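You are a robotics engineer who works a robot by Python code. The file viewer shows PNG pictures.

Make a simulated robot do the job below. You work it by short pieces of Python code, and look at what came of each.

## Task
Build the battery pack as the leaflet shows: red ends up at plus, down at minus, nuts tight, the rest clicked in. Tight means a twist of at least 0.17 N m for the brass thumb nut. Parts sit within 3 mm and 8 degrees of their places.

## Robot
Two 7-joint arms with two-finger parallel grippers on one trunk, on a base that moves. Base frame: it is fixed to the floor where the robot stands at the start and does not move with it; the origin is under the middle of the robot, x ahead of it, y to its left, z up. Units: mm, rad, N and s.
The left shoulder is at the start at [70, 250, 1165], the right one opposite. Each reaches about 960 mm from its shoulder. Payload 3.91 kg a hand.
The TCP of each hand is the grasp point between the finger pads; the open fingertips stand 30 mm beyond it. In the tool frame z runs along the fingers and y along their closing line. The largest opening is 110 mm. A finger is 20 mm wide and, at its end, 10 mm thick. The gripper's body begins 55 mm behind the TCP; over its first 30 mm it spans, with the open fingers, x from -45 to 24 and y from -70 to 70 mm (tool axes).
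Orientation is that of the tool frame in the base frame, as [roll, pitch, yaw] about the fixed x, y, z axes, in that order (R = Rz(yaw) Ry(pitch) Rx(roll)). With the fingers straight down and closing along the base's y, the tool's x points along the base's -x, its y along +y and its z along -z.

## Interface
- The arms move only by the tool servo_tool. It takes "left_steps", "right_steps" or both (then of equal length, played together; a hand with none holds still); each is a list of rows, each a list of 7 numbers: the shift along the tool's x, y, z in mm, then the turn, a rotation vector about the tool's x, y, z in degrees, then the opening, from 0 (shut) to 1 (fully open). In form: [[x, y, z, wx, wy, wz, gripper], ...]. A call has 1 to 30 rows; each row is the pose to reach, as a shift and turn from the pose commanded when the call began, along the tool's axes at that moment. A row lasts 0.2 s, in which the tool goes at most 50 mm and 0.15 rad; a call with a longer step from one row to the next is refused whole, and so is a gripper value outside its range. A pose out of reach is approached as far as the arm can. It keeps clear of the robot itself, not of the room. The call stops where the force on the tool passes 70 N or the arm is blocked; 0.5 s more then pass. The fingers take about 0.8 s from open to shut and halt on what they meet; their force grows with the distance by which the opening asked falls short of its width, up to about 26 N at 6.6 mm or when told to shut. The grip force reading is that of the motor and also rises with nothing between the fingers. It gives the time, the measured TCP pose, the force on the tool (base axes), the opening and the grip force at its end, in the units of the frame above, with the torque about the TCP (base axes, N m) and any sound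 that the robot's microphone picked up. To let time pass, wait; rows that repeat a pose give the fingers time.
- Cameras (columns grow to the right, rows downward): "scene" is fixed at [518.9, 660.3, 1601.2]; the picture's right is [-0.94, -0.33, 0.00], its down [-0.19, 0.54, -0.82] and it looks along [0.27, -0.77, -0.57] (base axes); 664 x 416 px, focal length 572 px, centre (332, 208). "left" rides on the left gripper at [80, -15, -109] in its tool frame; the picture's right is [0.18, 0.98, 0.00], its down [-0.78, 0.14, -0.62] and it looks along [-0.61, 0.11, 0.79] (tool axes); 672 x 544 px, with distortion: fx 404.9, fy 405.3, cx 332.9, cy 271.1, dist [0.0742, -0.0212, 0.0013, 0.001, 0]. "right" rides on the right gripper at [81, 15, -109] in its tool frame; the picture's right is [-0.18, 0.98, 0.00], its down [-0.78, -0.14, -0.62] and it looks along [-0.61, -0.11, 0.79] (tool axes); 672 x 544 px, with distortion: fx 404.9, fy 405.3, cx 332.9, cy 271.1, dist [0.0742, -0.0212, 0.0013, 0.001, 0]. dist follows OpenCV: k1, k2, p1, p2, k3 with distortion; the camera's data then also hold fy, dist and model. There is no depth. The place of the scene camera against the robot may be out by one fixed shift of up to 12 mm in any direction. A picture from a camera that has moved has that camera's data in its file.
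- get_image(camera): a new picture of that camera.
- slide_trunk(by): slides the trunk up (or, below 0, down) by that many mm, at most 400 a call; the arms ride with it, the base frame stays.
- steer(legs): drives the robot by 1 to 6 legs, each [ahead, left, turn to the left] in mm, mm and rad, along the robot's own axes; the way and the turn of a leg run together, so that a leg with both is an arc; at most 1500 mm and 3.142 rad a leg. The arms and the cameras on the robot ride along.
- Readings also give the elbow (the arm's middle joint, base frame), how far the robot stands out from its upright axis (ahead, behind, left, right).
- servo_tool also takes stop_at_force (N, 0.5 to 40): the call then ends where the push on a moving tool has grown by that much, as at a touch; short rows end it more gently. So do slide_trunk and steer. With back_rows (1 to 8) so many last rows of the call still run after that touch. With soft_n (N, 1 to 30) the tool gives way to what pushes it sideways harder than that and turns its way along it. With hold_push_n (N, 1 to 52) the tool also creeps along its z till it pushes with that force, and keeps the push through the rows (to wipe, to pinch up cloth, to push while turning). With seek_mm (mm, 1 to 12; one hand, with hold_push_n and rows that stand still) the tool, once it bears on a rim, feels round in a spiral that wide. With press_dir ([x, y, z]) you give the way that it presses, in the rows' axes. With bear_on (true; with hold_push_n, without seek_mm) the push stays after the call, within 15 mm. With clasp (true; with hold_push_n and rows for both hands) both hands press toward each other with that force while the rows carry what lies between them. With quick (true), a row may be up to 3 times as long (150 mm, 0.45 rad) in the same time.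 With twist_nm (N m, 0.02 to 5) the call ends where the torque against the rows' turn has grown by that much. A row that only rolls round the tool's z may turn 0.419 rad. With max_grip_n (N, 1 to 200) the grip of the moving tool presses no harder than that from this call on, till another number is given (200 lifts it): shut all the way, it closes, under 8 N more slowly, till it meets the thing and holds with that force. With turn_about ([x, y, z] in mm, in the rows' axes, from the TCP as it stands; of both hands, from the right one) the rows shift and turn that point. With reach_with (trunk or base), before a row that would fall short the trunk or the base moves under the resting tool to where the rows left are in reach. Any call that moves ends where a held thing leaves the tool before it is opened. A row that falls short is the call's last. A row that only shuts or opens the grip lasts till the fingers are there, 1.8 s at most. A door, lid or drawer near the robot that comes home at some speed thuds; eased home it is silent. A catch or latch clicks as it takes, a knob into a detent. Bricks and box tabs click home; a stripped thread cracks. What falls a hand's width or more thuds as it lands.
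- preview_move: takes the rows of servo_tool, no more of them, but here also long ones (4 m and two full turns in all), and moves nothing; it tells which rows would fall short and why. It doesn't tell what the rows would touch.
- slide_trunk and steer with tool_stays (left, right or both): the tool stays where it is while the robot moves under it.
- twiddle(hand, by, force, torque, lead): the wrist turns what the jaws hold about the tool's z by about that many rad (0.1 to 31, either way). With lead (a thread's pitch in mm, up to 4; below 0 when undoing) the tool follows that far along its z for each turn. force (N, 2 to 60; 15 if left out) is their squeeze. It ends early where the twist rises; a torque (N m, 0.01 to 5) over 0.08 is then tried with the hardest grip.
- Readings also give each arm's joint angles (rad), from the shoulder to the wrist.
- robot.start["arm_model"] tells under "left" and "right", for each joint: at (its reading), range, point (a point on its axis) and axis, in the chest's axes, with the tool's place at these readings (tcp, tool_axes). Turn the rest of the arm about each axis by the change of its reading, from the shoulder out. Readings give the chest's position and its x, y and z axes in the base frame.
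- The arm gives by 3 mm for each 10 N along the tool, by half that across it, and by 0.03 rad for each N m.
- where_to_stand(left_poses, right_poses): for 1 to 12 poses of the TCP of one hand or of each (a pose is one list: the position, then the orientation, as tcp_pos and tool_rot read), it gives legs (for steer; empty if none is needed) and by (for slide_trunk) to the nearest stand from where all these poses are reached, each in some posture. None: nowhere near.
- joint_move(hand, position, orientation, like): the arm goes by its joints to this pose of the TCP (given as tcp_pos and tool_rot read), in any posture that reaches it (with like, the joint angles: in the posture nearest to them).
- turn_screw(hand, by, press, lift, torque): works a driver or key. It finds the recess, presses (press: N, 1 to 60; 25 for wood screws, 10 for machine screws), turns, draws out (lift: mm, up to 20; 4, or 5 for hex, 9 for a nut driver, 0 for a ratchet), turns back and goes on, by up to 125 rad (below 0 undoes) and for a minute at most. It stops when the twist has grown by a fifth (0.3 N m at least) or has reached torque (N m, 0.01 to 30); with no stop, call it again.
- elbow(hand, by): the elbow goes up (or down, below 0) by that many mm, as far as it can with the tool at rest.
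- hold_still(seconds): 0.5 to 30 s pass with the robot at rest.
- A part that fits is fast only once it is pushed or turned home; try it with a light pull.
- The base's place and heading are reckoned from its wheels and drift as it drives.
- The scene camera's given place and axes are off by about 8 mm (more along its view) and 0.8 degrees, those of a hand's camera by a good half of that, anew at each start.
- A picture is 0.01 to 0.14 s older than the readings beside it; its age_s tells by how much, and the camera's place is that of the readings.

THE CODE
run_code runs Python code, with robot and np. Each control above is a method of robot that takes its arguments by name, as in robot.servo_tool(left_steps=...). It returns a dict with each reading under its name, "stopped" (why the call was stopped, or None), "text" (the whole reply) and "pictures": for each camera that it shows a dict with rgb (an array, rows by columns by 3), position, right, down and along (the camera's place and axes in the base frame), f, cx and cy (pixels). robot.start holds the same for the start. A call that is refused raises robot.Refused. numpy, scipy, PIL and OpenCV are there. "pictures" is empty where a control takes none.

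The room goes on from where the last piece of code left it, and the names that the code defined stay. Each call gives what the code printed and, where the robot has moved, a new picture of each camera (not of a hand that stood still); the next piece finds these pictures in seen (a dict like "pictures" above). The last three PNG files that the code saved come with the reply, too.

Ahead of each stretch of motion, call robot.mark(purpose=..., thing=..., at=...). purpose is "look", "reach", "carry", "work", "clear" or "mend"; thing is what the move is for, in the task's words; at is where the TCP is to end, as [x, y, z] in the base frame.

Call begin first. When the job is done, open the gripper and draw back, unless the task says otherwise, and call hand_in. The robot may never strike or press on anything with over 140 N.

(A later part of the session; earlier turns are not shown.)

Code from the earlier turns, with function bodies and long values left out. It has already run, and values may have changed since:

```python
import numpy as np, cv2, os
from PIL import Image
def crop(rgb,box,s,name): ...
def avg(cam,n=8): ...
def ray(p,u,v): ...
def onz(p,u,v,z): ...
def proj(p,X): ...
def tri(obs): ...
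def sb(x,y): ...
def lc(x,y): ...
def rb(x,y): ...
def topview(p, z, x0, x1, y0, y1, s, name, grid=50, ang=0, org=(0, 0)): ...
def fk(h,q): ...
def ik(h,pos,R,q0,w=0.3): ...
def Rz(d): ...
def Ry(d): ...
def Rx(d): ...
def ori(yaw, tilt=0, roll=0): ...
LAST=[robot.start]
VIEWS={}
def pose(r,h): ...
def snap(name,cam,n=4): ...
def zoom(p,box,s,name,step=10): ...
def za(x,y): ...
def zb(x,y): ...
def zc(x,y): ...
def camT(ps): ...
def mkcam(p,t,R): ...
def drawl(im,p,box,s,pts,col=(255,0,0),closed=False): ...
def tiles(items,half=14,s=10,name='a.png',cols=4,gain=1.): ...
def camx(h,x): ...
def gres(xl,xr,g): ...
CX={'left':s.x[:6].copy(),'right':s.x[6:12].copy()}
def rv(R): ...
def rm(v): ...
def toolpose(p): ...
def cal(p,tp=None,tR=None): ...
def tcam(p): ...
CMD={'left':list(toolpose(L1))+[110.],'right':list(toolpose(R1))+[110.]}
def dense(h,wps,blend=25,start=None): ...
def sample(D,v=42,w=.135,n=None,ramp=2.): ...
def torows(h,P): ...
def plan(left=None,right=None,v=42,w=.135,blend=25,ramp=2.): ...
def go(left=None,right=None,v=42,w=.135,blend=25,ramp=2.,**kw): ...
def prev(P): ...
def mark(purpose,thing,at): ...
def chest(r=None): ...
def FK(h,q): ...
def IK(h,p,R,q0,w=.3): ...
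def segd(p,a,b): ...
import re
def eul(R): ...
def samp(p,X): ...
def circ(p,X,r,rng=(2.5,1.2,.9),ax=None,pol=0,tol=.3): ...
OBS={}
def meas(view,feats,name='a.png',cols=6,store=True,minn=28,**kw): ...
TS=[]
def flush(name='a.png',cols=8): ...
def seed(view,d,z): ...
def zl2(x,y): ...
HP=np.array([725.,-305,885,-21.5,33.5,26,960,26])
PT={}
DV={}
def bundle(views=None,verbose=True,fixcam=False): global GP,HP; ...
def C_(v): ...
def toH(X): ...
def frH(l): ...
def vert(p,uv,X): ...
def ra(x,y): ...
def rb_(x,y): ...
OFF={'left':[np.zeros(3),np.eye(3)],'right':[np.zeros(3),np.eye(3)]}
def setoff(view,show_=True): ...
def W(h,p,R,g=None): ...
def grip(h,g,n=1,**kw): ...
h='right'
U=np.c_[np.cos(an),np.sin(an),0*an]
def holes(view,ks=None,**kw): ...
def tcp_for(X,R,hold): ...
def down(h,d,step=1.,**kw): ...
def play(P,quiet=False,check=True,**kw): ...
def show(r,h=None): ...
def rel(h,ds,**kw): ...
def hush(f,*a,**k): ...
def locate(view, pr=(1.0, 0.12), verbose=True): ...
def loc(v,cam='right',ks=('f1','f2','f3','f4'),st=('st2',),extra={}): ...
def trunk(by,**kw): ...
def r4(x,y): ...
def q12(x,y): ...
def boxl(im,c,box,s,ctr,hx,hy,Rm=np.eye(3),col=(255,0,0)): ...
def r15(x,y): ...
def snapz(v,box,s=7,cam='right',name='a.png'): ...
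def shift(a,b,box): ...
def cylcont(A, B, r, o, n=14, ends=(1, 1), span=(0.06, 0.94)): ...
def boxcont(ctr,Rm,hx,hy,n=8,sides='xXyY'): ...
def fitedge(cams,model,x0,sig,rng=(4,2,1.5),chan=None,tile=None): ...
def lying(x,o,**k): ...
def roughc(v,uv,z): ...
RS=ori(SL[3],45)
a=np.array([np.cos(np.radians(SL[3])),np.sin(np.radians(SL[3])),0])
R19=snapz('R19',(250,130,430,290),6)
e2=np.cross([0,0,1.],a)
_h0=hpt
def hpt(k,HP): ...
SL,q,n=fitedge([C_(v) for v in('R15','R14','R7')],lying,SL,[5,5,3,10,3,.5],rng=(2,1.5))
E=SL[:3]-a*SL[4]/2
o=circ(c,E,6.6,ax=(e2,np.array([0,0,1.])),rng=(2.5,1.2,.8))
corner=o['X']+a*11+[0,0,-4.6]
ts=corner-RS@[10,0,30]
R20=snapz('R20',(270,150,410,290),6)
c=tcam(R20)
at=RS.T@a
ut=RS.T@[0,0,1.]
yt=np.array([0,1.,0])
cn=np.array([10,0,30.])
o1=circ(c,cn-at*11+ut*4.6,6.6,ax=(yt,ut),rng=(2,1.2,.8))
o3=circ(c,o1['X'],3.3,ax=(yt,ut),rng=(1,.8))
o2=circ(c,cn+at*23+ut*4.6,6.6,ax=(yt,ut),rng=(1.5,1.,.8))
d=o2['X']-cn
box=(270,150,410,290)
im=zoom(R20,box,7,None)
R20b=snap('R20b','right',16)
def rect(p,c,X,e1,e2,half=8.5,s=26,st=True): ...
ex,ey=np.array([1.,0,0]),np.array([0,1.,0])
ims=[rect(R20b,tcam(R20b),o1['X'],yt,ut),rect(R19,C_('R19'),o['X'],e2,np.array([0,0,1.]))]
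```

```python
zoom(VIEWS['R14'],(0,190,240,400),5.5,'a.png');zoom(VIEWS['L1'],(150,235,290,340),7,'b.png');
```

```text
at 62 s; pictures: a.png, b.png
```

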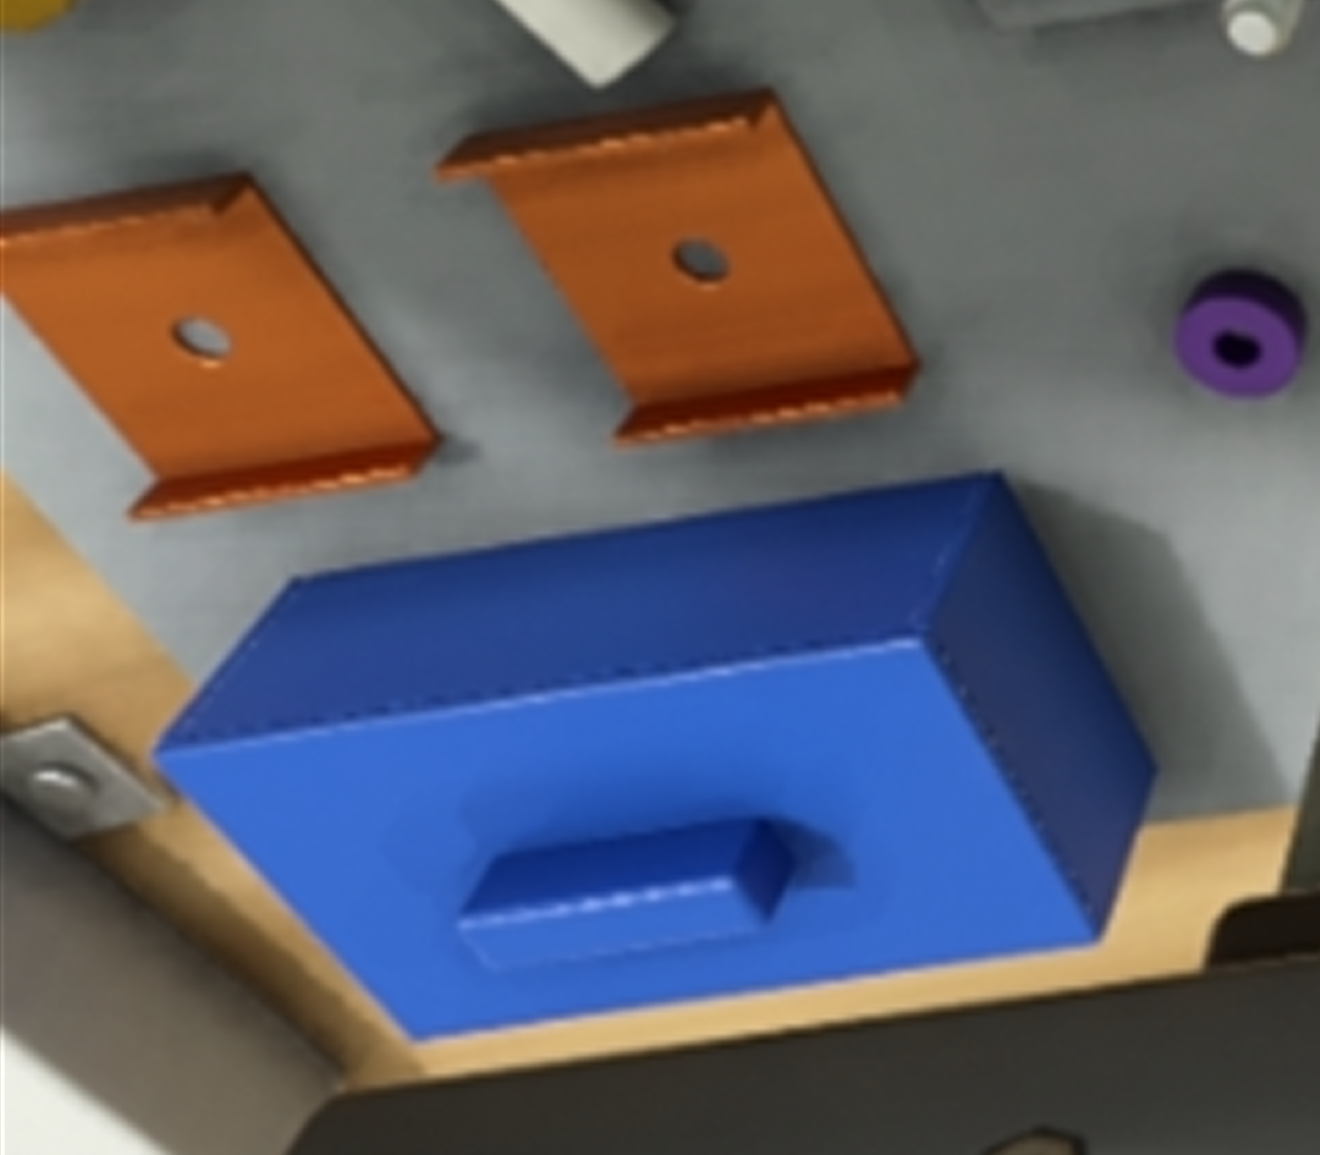

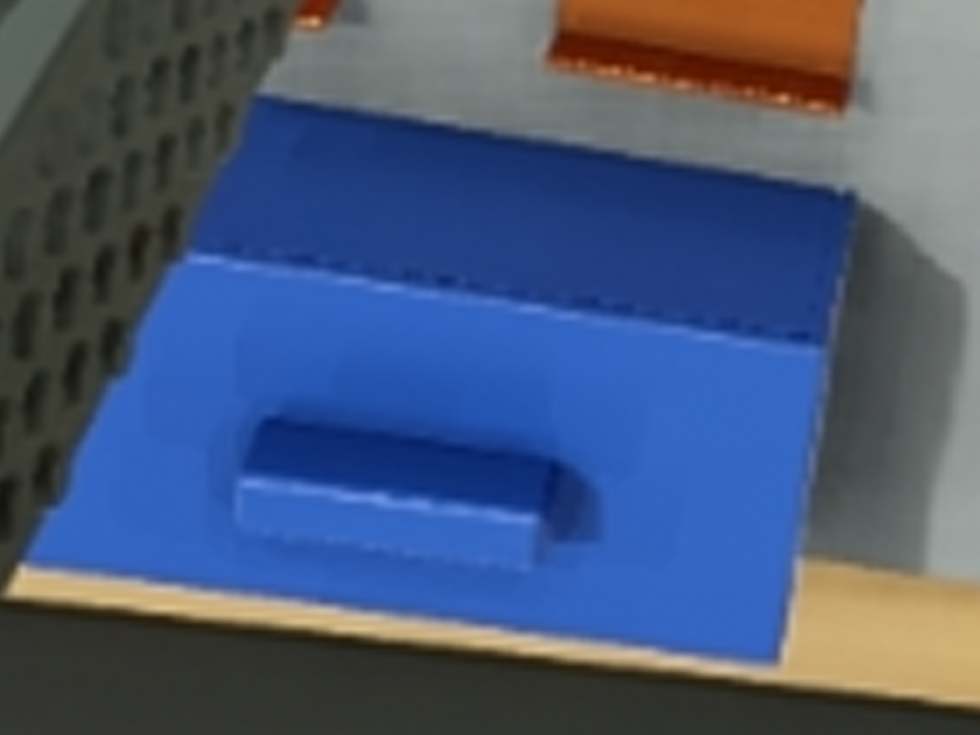

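```python
c14,c1=C_('R14'),C_('L1')
def q14(x,y): return (x/5.5,190+y/5.5)
def q1(x,y): return (150+x/7,235+y/7)
for n_,A,B in [('top fl',(920,640),(826,347)),('top bl',(1100,938),(779,664)),('bot fl',(1000,471),(858,191)),('handle fl',(733,882),(541,516)),('handle fr',(459,922),(238,481))]:
    X,e=tri([(c14,)+q14(*A),(c1,)+q1(*B)]);print(n_,X,toH(X),e)
for A in[(1000,471),(293,580),(1158,768)]: X=onz(c14,*q14(*A),857.3);print(X,toH(X))
B=onz(c14,*q14(1000,471),857.3);print(vert(c14,q14(920,640),B))
for t in(30,35,45):
    R_=ori(SL[3],-t);print(t,IK('right',np.array([697,-444,860])-R_@[-10,0,30],R_,LAST[0]['right_joint angles'])) 
```

```text
top fl [ 786.21 -459.04  897.75] [ 109.27 -124.8   897.75] [0.3, 0.3]
top bl [ 848.72 -483.92  897.02] [ 176.54 -124.87  897.02] [0.3, 0.3]
bot fl [ 786.39 -458.84  859.6 ] [ 109.36 -124.54  859.6 ] [0.2, 0.2]
handle fl [ 799.63 -503.78  910.88] [ 138.24 -161.43  910.88] [0.1, 0.1]
handle fr [ 785.21 -543.95  910.22] [ 139.65 -204.09  910.22] [0.4, 0.4]
[ 787.53 -460.85  857.3 ] [ 111.16 -125.99  857.3 ]
[ 744.82 -568.78  857.3 ] [ 111.25 -242.07  857.3 ]
[ 850.37 -485.54  857.3 ] [ 178.68 -125.77  857.3 ]
[ 787.35 -460.95  895.99]
30 (array([ 1.22,  0.2 , -1.51,  1.03, -1.61,  1.84, -2.62]), np.float64(0.014114271658182513))
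35 (array([ 1.29,  0.14, -1.69,  0.91, -1.43,  1.83, -2.68]), np.float64(0.01557070757892889))
45 (array([ 1.3 , -0.  , -1.82,  0.62, -1.3 ,  1.96, -2.83]), np.float64(0.003817121232918919))
at 62 s; pictures: none, as the robot has not moved
```

```python
RS2=ori(SL[3],-30);cn2=np.array([-10,0,30.])
far=o['X']+a*34;corner2=far-a*7+[0,0,-4.6];ts2=corner2-RS2@cn2;print(corner2,ts2)
mark('mend','fallen sleeve',ts2)
r=grip(h,19,quiet=True)
p=CMD[h][0]-OFF[h][0]
Pp=plan(right=[W(h,p+[0,0,26],ori(SL[3],38),21),W(h,ts2+[-6,0,32],ori(SL[3],-22),21),W(h,ts2+[0,0,9],RS2,21)],blend=[12,12]);print(len(Pp[h]))
r=play(Pp)
R21=snapz('R21',(250,100,430,280),6)
```

```text
[ 701.24 -443.68  860.2 ] [ 707.58 -443.72  891.18]
12
right cmd [ 708.7  -442.19  899.91] read-cmd [ 1.   -0.31  0.69] [ 0.08 -0.03 -0.03]
 t 65.8  chest z 1266.1
  right [709.7, -442.5, 900.6] F [-0.3, 0.3, 0.0] T [0.01, 0.0, -0.01] op 20.9 g 0.1 q [ 1.36  0.18 -1.76  1.03 -1.38  1.72 -2.63]
at 66 s; pictures: scene, right, a.png
```

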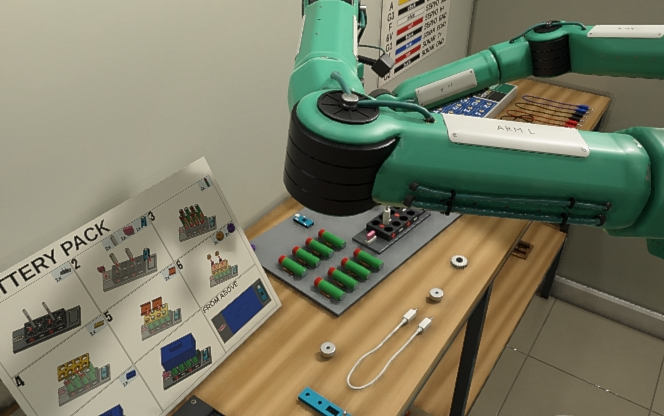

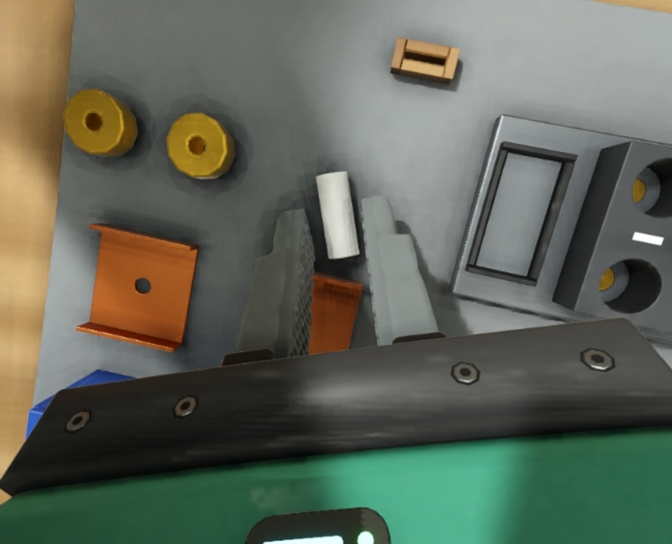

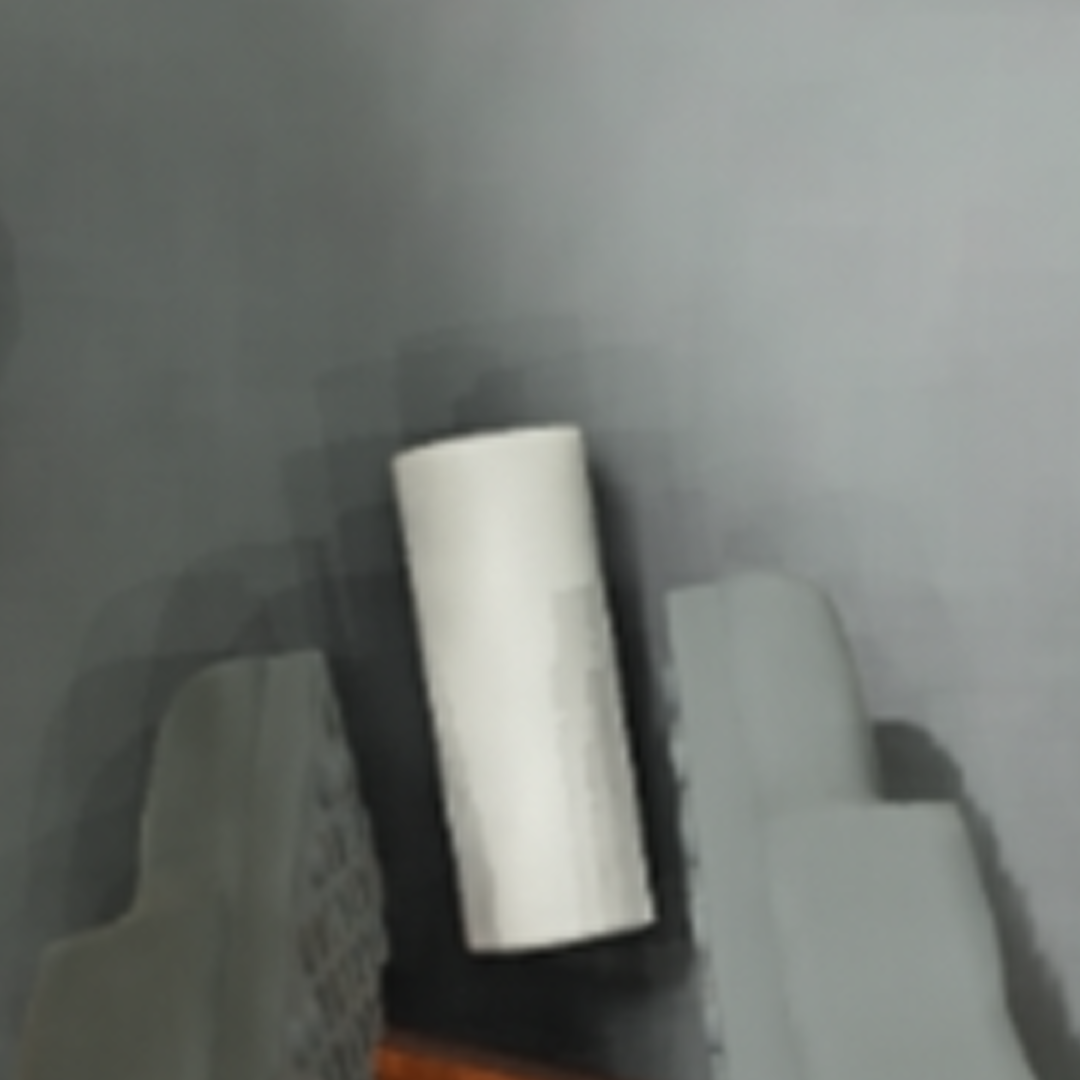

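```python
meas('R21',{'n1':(PT['n1'],3.),'n2':(PT['n2'],3.),'p2':(PT['p2'],3.2)},rng=(2,1,.8));holes('R21',['b4','f4']);flush('b.png')
hush(bundle,verbose=False);print(CX,HP,DV['R21'],PT['n1'],PT['n2'],PT['p2'])
SL2,q,n=fitedge([C_('R21')],lying,np.r_[SL[:2],864.3,SL[3],34,6.6],[3,3,.05,5,.1,.1],rng=(4,2,1.5));print(SL2,q,n)
setoff('R21');a=np.array([np.cos(np.radians(SL2[3])),np.sin(np.radians(SL2[3])),0]);RS2=ori(SL2[3],-30)
corner2=SL2[:3]+a*10+[0,0,-4.6];ts2=corner2-RS2@cn2
r=go(right=[W(h,ts2,RS2,19)],v=4,ramp=1,stop_at_force=4)
r=grip(h,0,max_grip_n=7)
R22=snapz('R22',(270,130,410,290),6)
```

```text
R21 n1 [ 639.66 -531.4   873.01] 3.21 60
R21 n2 [ 655.16 -492.68  873.  ] 3.36 59
R21 p2 [ 707.78 -536.04  859.01] 3.65 60
R21 b4 [ 731.72 -345.66  884.7 ] 9.52 56
R21 f4 [ 700.36 -333.08  884.7 ] 9.65 34
{'left': array([ 2.13, -3.04, -0.01,  0.05, -0.23,  0.37]), 'right': array([ 1.13, -2.27,  1.61, -0.39,  0.19,  0.19])} [ 730.64 -302.81  884.68  -21.66   33.97   25.98  956.67   26.  ] [0.27 0.04 0.47 0.01 0.03 0.09] [ 639.69 -532.2   872.51] [ 655.26 -493.1   872.58] [ 708.28 -536.13  859.17]
[ 691.25 -442.84  864.3    -0.32   34.16    6.64] 1.0 42
OFF right [-0.91  0.85 -1.43] [-0.13 -0.03 -0.  ]
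right cmd [ 706.82 -442.09  889.99] read-cmd [ 1.08 -0.21  1.41] [-0.05  0.24  0.32]
 t 67.8 STOP chest z 1266.1
  right [707.9, -442.3, 891.4] F [0.4, 0.1, 0.0] T [0.01, -0.01, 0.0] op 20.3 g 0.1 q [ 1.35  0.18 -1.77  1.02 -1.38  1.71 -2.64]
  > stopped in row 4 (right hand): the force on the tool changed by as much as was asked
right cmd [ 706.82 -442.09  889.99] read-cmd [0.68 0.09 1.21] [0.05 0.06 0.15]
 t 68.7  chest z 1266.1
  right [707.5, -442.0, 891.2] F [0.02, 0.19, 0.01] T [0.03, 0.02, -0.01] op 11.7 g 10.5 q [ 1.35  0.18 -1.77  1.02 -1.38  1.71 -2.63]
at 69 s; pictures: scene, right, b.png, a.png
```

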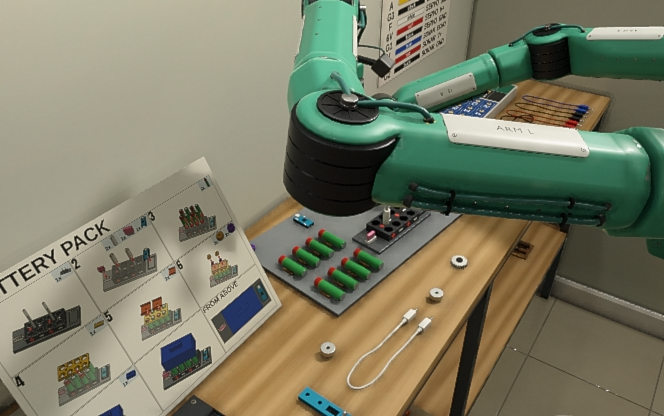

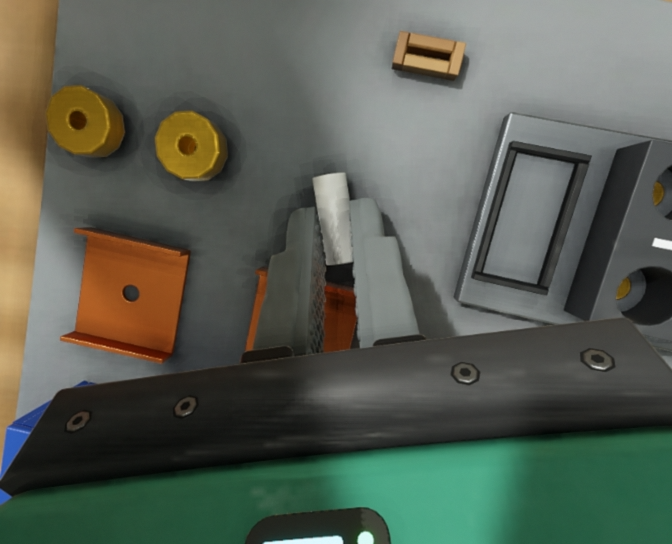

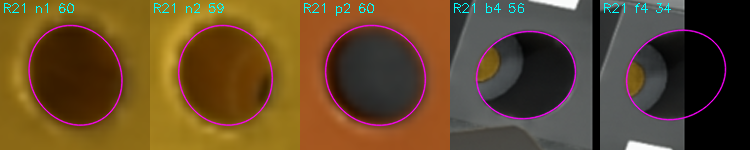

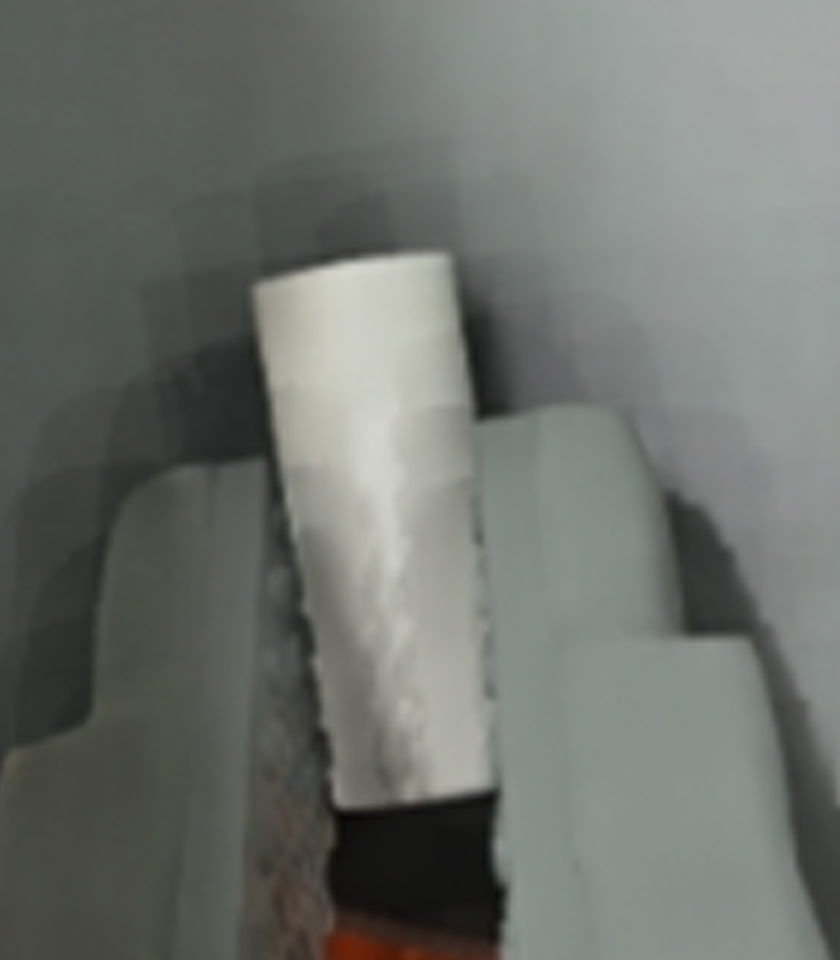

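```python
hush(meas,'R22',{'n1':(PT['n1'],3.),'n2':(PT['n2'],3.),'p2':(PT['p2'],3.4)},rng=(2,1,.8));TS.clear();tp,tR=locate('R22');print('corner',tp+tR@cn2)
SL3,q,n=fitedge([C_('R22')],lambda x,o:lying(x,o,span=(.03,.3)),SL2,[3,3,.05,2,.1,.1],rng=(3,2,1.5));print(SL3,q,n)
a=np.array([np.cos(np.radians(SL3[3])),np.sin(np.radians(SL3[3])),0]);Bt=tR.T@(SL3[:3]-a*17-tp);At=tR.T@a;print(Bt,At)
setoff('R22');st=hpt('st2',HP)
for yw in(-20,0,20,45,68):
    Rp=ori(yw,60)
    for z in(965,885): print(yw,z,IK('right',tcp_for([st[0],st[1],z],Rp,Bt),Rp,[1.3,.6,-1.7,2.,-2.5,1.2,-1.6]))
```

```text
R22 tcp [ 708.26 -442.77  891.98] corr [ 1.07 -0.08  0.17  0.06  0.12  0.18] n 3 rms px 0.14
corner [ 701.83 -442.77  861.01]
[ 691.08 -442.92  864.3    -0.02   34.22    6.61] 1.0 40
[15.64 -0.17 41.1 ] [-0.86  0.   -0.5 ]
OFF right [-1.45  0.68 -1.98] [-0.11 -0.21 -0.24]
-20 965 (array([ 1.48,  0.19, -1.96,  1.96, -2.81,  1.62, -1.14]), np.float64(0.0006626836755840042))
-20 885 (array([ 1.51,  0.06, -2.22,  1.84, -2.81,  1.51, -0.9 ]), np.float64(0.0011069149274582453))
0 965 (array([ 2.  , -0.07, -2.52,  2.04, -2.81,  1.1 , -0.62]), np.float64(10.240052753175728))
0 885 (array([ 1.8 , -0.09, -2.52,  1.92, -2.81,  1.16, -0.69]), np.float64(31.516128542527785))
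20 965 (array([ 0.5 ,  0.36, -0.83,  2.05, -2.81,  1.06, -2.77]), np.float64(2.581789391992119))
20 885 (array([ 0.33,  0.32, -0.75,  1.92, -2.81,  0.88, -2.95]), np.float64(11.12800154109151))
45 965 (array([ 1.53,  0.61, -2.  ,  1.91, -2.76,  0.22, -2.05]), np.float64(0.0006941266661935903))
45 885 (array([ 1.29,  0.6 , -1.89,  1.79, -2.81,  0.2 , -2.18]), np.float64(0.0006145670090524666))
68 965 (array([ 1.74,  0.47, -2.28,  1.68, -2.81, -0.36, -2.02]), np.float64(0.0010283198685464364))
68 885 (array([ 1.56,  0.45, -2.25,  1.57, -2.81, -0.37, -2.15]), np.float64(0.001044627640025753))
at 69 s; pictures: none, as the robot has not moved
```

```python
def upright(Rp,At):
    v=Rp@At;k=np.cross(v,[0,0,1.]);return rm(k)@Rp
Rp=upright(ori(-30,60),At);t=tcp_for([st[0],st[1],st[2]+9],Rp,Bt);p=CMD[h][0]-OFF[h][0]
Pp=plan(right=[W(h,p+[0,0,50],RS2),W(h,[690,-385,1000],ori(-20,35)),W(h,t+[0,0,14],Rp),W(h,t,Rp)],blend=[25,35,8]);print(len(Pp[h]),t);prev(Pp)
mark('carry','sleeve',t);r=play(Pp)
R23=snapz('R23',(200,40,480,300),4)
```

```text
16 [ 697.16 -312.98  999.85]
every row is in reach
right cmd [ 695.71 -312.31  997.86] read-cmd [0.29 1.41 0.14] [ 0.01  0.15 -0.02]
 t 72.5  chest z 1262.9
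  right [696.0, -310.9, 998.0] F [0.0, -0.9, 0.7] T [-0.01, -0.01, -0.02] op 11.7 g 10.2 q [ 1.59  0.05 -2.05  1.89 -2.61  1.72 -0.93]
at 73 s; pictures: scene, right, a.png
```

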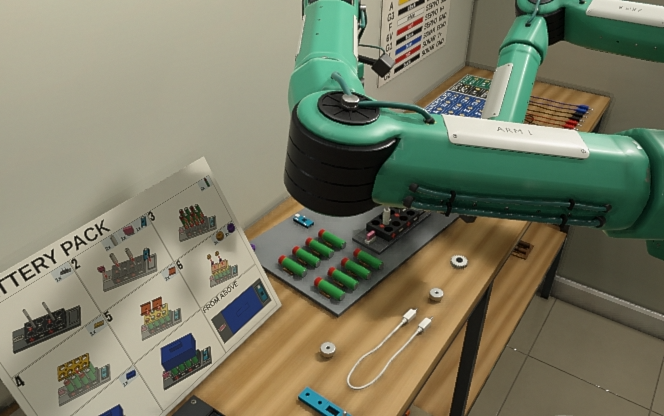

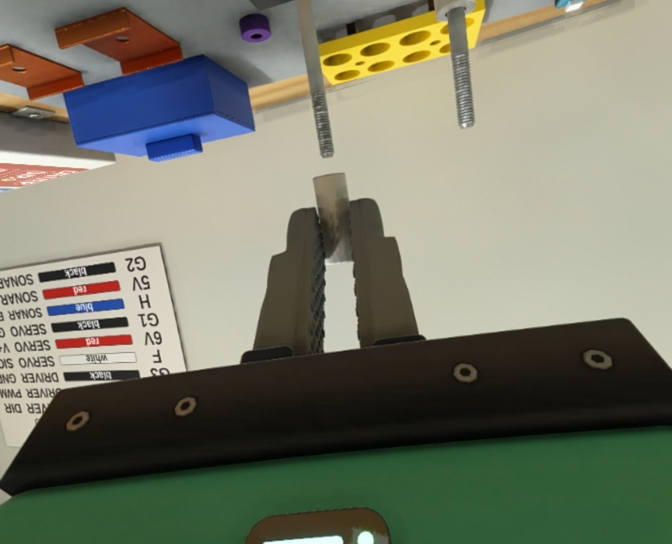

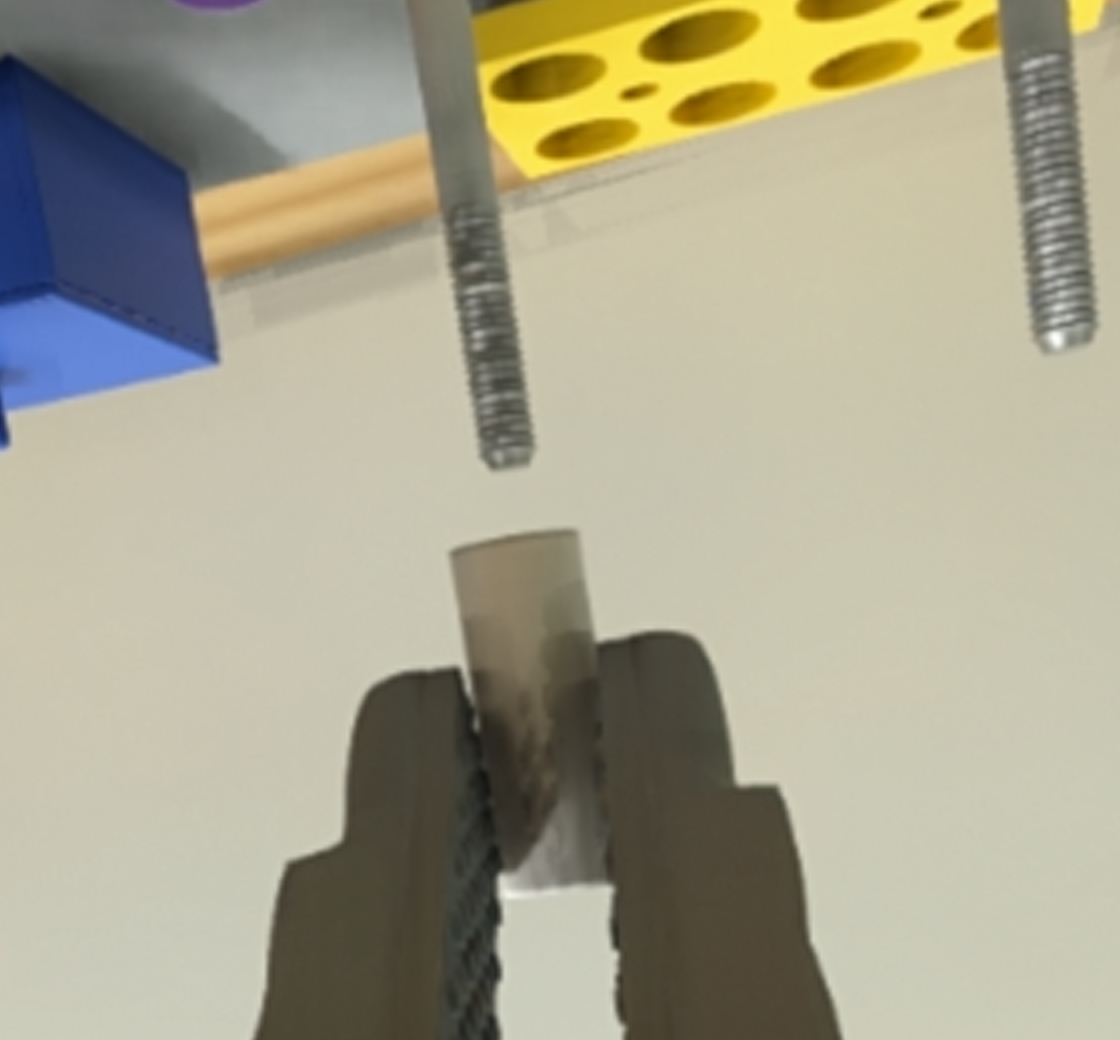

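```python
def studm(k,z0=925): 
    def m(x,o):
        return cylcont(np.r_[x[:2],z0],np.r_[x[:2],x[2]],x[3],o,ends=(0,0),span=(0,.9))
    return m
OBS[('R23','st2')]=(200+510/4,40+464/4);OBS[('R23','st1')]=(200+1066/4,40+344/4)
meas('R23',{'w1':(PT['w1'],3.),'p1':(PT['p1'],3.3)},rng=(2.5,1,.8));meas('R23',{k:(PT[k],9.9) for k in('yf3','yf4','yb3','yb4','yb2')},rng=(3,1.5,1));flush('b.png')
tp,tR=locate('R23');c=C_('R23')
for k in('st1','st2'):
    x,q,n=fitedge([c],studm(k,922),np.r_[hpt(k,HP),3.],[.3,3,.01,.3],rng=(2,1.5));print(k,x,hpt(k,HP),q,n)
print('sleeve bottom - stud',tp+tR@Bt-hpt('st2',HP),'axis',tR@At)
box=(290,110,370,230);im=zoom(R23,box,9,None);B=tp+tR@Bt
drawl(im,c,box,9,B+6.6*U);drawl(im,c,box,9,hpt('st2',HP)+2*U,(0,0,255));drawl(im,c,box,9,hpt('st2',HP)+3*U-[0,0,1],(0,0,255));drawl(im,c,box,9,[B,B+tR@At*30]);drawl(im,c,box,9,[hpt('st2',HP)-[0,0,20],hpt('st2',HP)+[0,0,20]],(0,0,255))
Image.fromarray(im).save('a.png')
```

```text
R23 w1 [ 786.13 -408.69  867.03] 2.84 59
R23 p1 [ 736.69 -467.07  859.8 ] 2.76 56
R23 yf3 [ 849.67 -363.36  876.19] 9.55 37
R23 yf4 [ 839.61 -387.89  876.39] 9.4 34
R23 yb3 [ 881.15 -376.1   876.39] 9.5 34
R23 yb4 [ 870.83 -399.15  876.51] 9.11 35
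R23 yb2 [ 890.36 -351.22  876.28] 9.13 35
R23 tcp [ 694.94 -312.4   998.47] corr [-0.1  -0.94 -0.58  0.1  -0.14 -0.07] n 9 rms px 0.26
st1 [ 740.23 -278.63  956.67    2.71] [ 740.23 -278.66  956.67] 0.89 28
st2 [ 721.05 -326.91  956.67    2.69] [ 721.05 -326.95  956.67] 0.96 28
sleeve bottom - stud [-2.13  0.48  7.73] axis [-0. -0.  1.]
at 73 s; pictures: b.png, a.png
```

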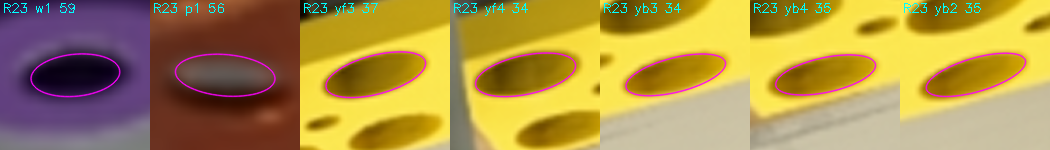

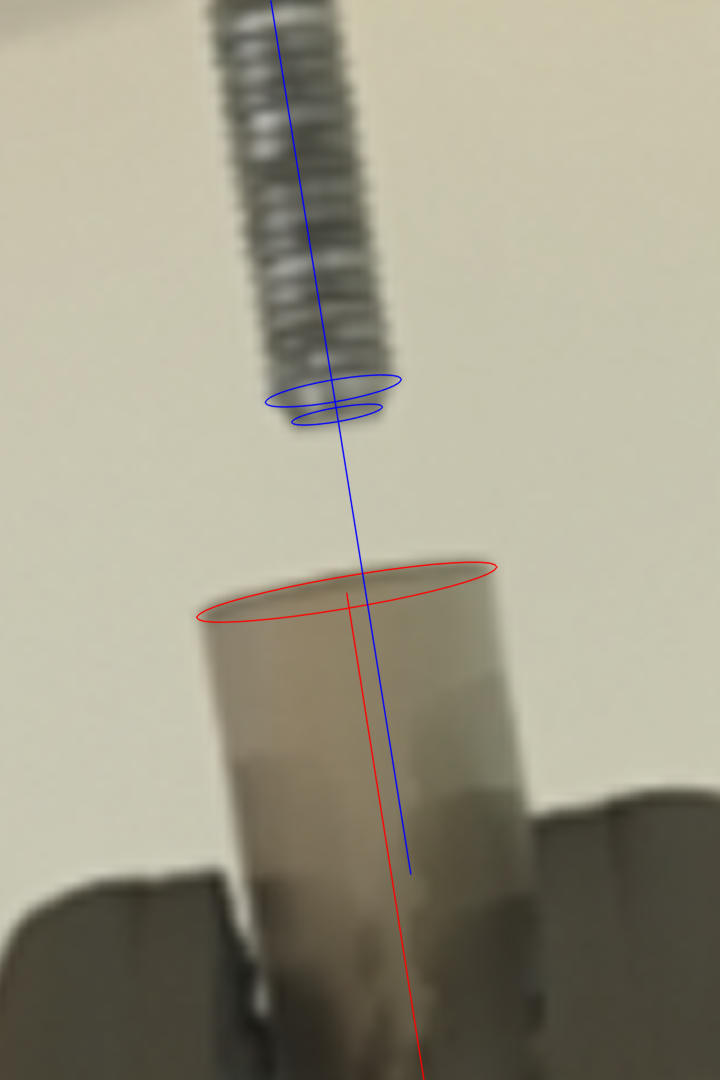

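```python
setoff('R23');st=hpt('st2',HP)
t1=tcp_for([st[0],st[1],st[2]+3],Rp,Bt);t2=tcp_for([st[0],st[1],HP[2]-3],Rp,Bt);mark('carry','sleeve',t2)
r=go(right=[W(h,t1,Rp),W(h,t2,Rp)],v=5,blend=1,ramp=1,stop_at_force=4)
R24=snapz('R24',(200,100,480,360),4);print(t2)
```

```text
OFF right [ 0.77  0.09 -0.6 ] [-0.14  0.07  0.08]
right cmd [ 697.93 -312.89  919.9 ] read-cmd [1.17 1.09 0.6 ] [ 0.04 -0.12 -0.28]
 t 76.7 STOP chest z 1262.4
  right [699.1, -311.8, 920.5] F [0.4, -0.2, 0.2] T [0.01, -0.05, 0.03] op 11.7 g 10.2 q [ 1.51 -0.02 -2.2   1.78 -2.66  1.63 -0.82]
  > stopped in row 18 (right hand): the force on the tool changed by as much as was asked
[ 697.16 -312.98  915.86]
at 77 s; pictures: scene, right, a.png
```

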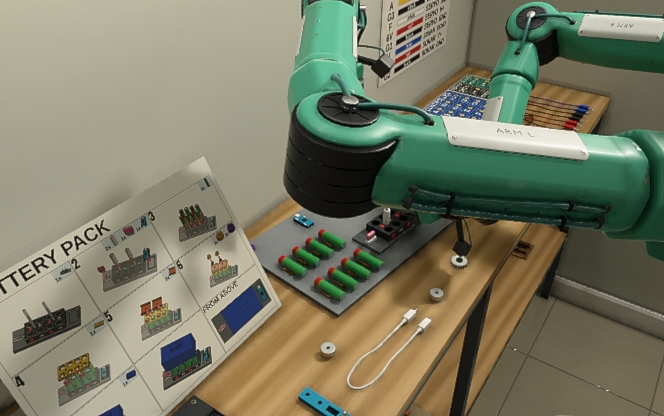

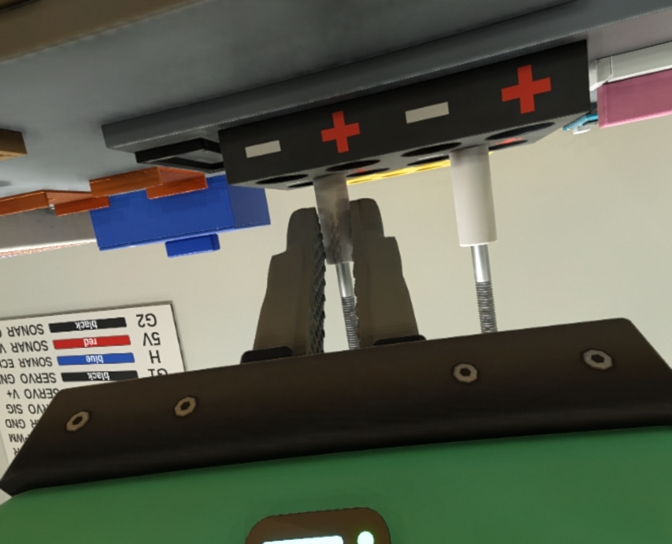

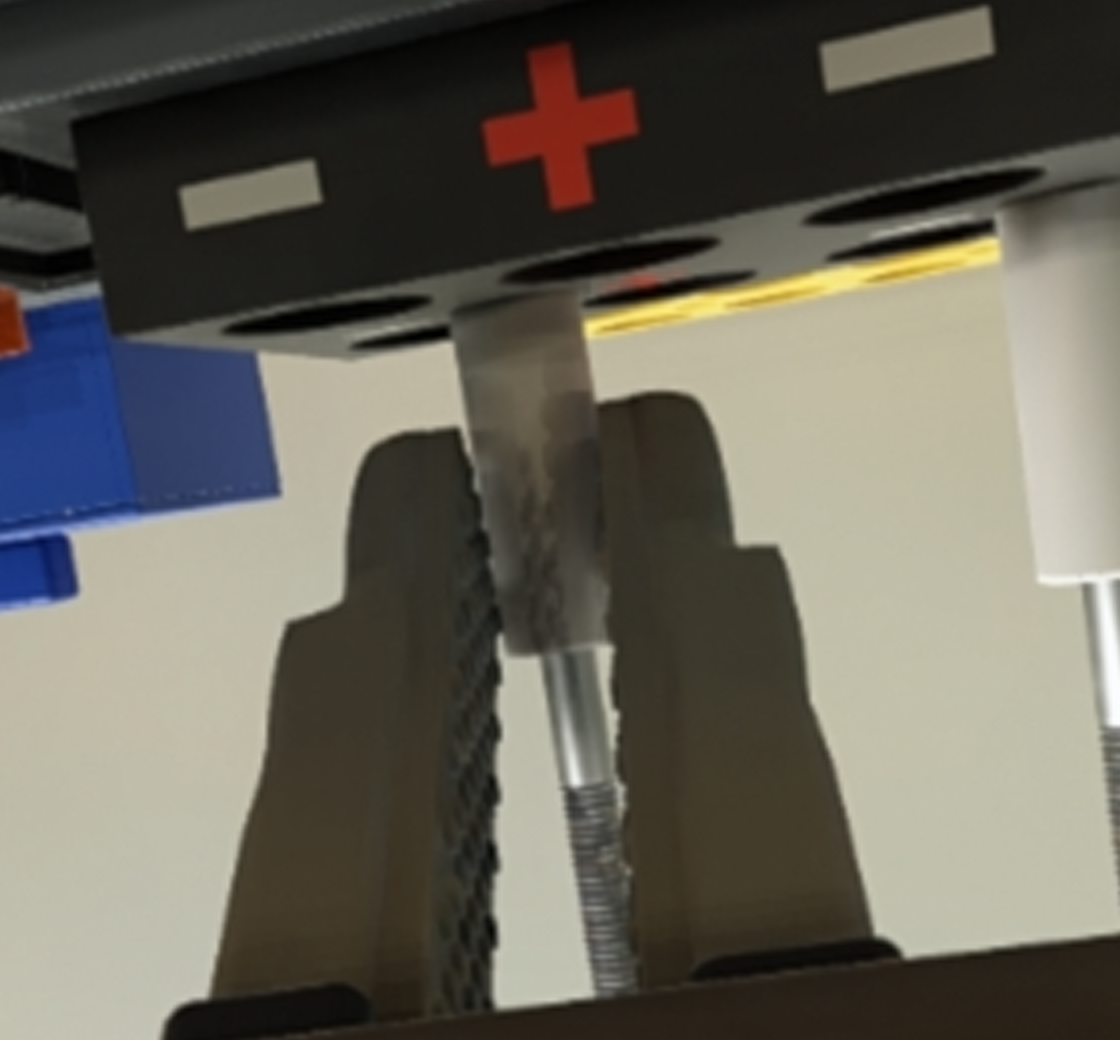

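```python
mark('work','sleeve',CMD[h][0])
r=down(h,6,1.,stop_at_force=14,max_grip_n=12)
R25=snap('R25','right')
Image.fromarray(np.hstack([zoom(R25,(295,150,375,290),7,None),zoom(R25,(435,125,515,265),7,None)])).save('a.png')
```

```text
right cmd [ 697.93 -312.89  919.6 ] read-cmd [1.67 1.09 0.6 ] [-0.13 -0.55 -0.23]
 t 78.7 STOP chest z 1262.4
  right [699.6, -311.8, 920.2] F [-0.2, -0.6, 2.4] T [-0.04, -0.07, -0.02] op 11.6 g 11.6 q [ 1.51 -0.02 -2.2   1.77 -2.66  1.63 -0.82]
  > stopped in row 6 (right hand): the force on the tool changed by as much as was asked
at 79 s; pictures: scene, a.png
```

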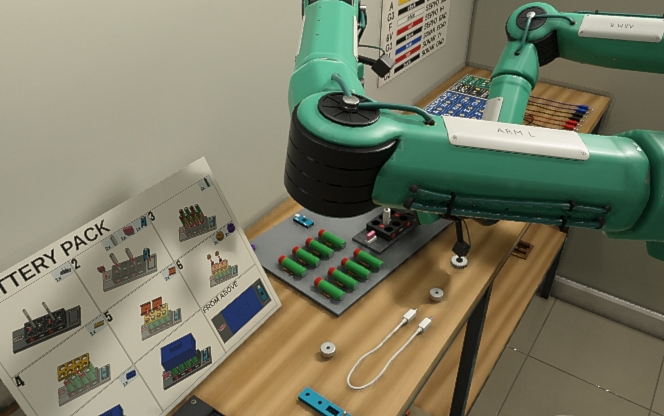

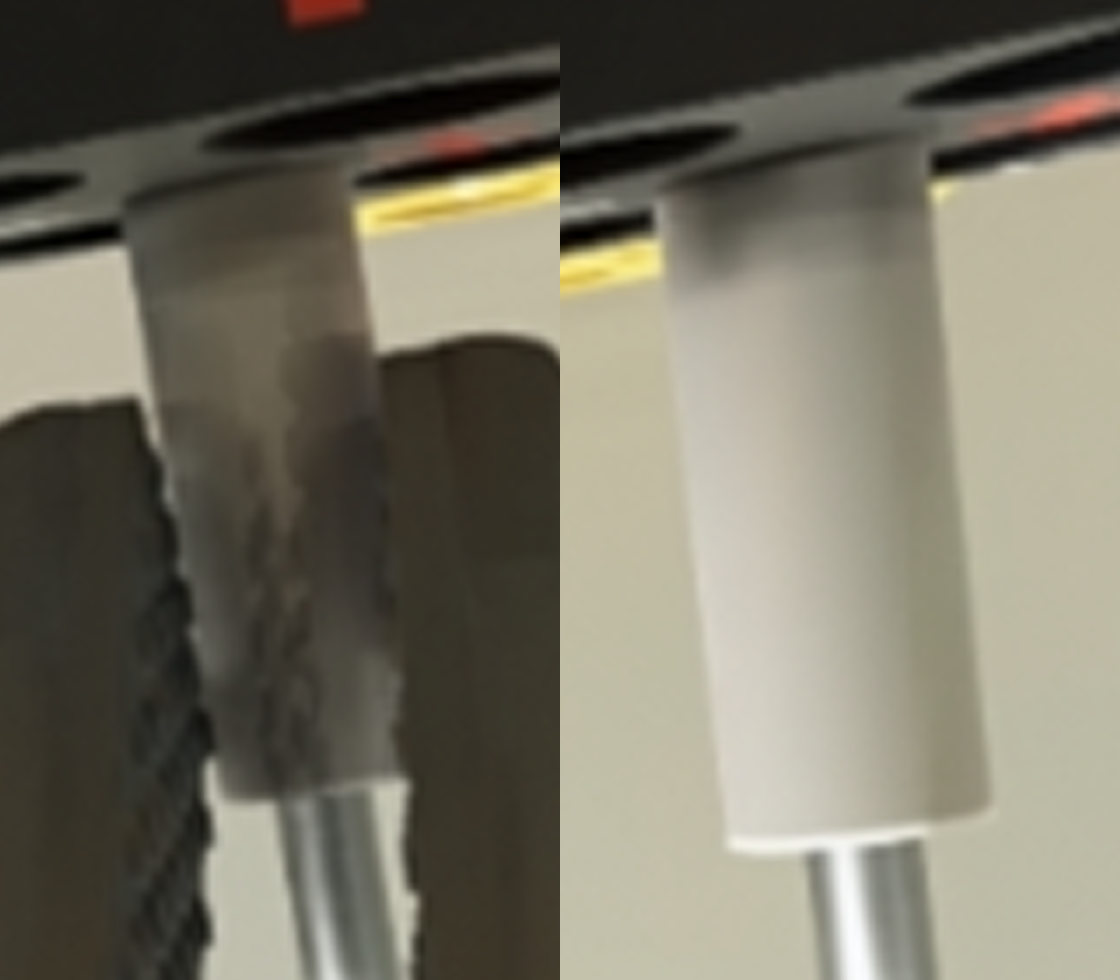

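```python
p=CMD[h][0]-OFF[h][0];wait=frH([-30,-270,1040]);mark('clear','sleeve',wait)
r=grip(h,21,quiet=True);OFF[h]=[np.array([0,.5,-1.]),np.eye(3)]
bk=Rz(-30)@[-1,0,0]
r=go(right=[W(h,p+bk*38+[0,0,25],Rp,24),W(h,p+bk*45+[0,-40,110],ori(-25,40),40),W(h,wait,ori(8),70)],blend=[18,45])
R26=snap('R26','right');L4=snap('L4','left')
Image.fromarray(np.hstack([zoom(VIEWS['R7'],(450,260,505,330),9,None),zoom(VIEWS['R14'],(442,243,497,313),9,None),zoom(VIEWS['L1'],(440,290,495,360),9,None)])).save('a.png')
```

```text
right cmd [ 603.1  -542.17 1039.  ] read-cmd [ 0.4  -1.03  0.3 ] [ 0.03  0.   -0.06]
 t 82.7  chest z 1261.7
  right [603.5, -543.2, 1039.3] F [-0.7, 0.2, 0.3] T [-0.01, 0.02, 0.05] op 69.5 g 0.0 q [ 1.82  0.77 -1.97  1.92 -1.48  1.3  -2.53]
at 83 s; pictures: scene, right, a.png
```

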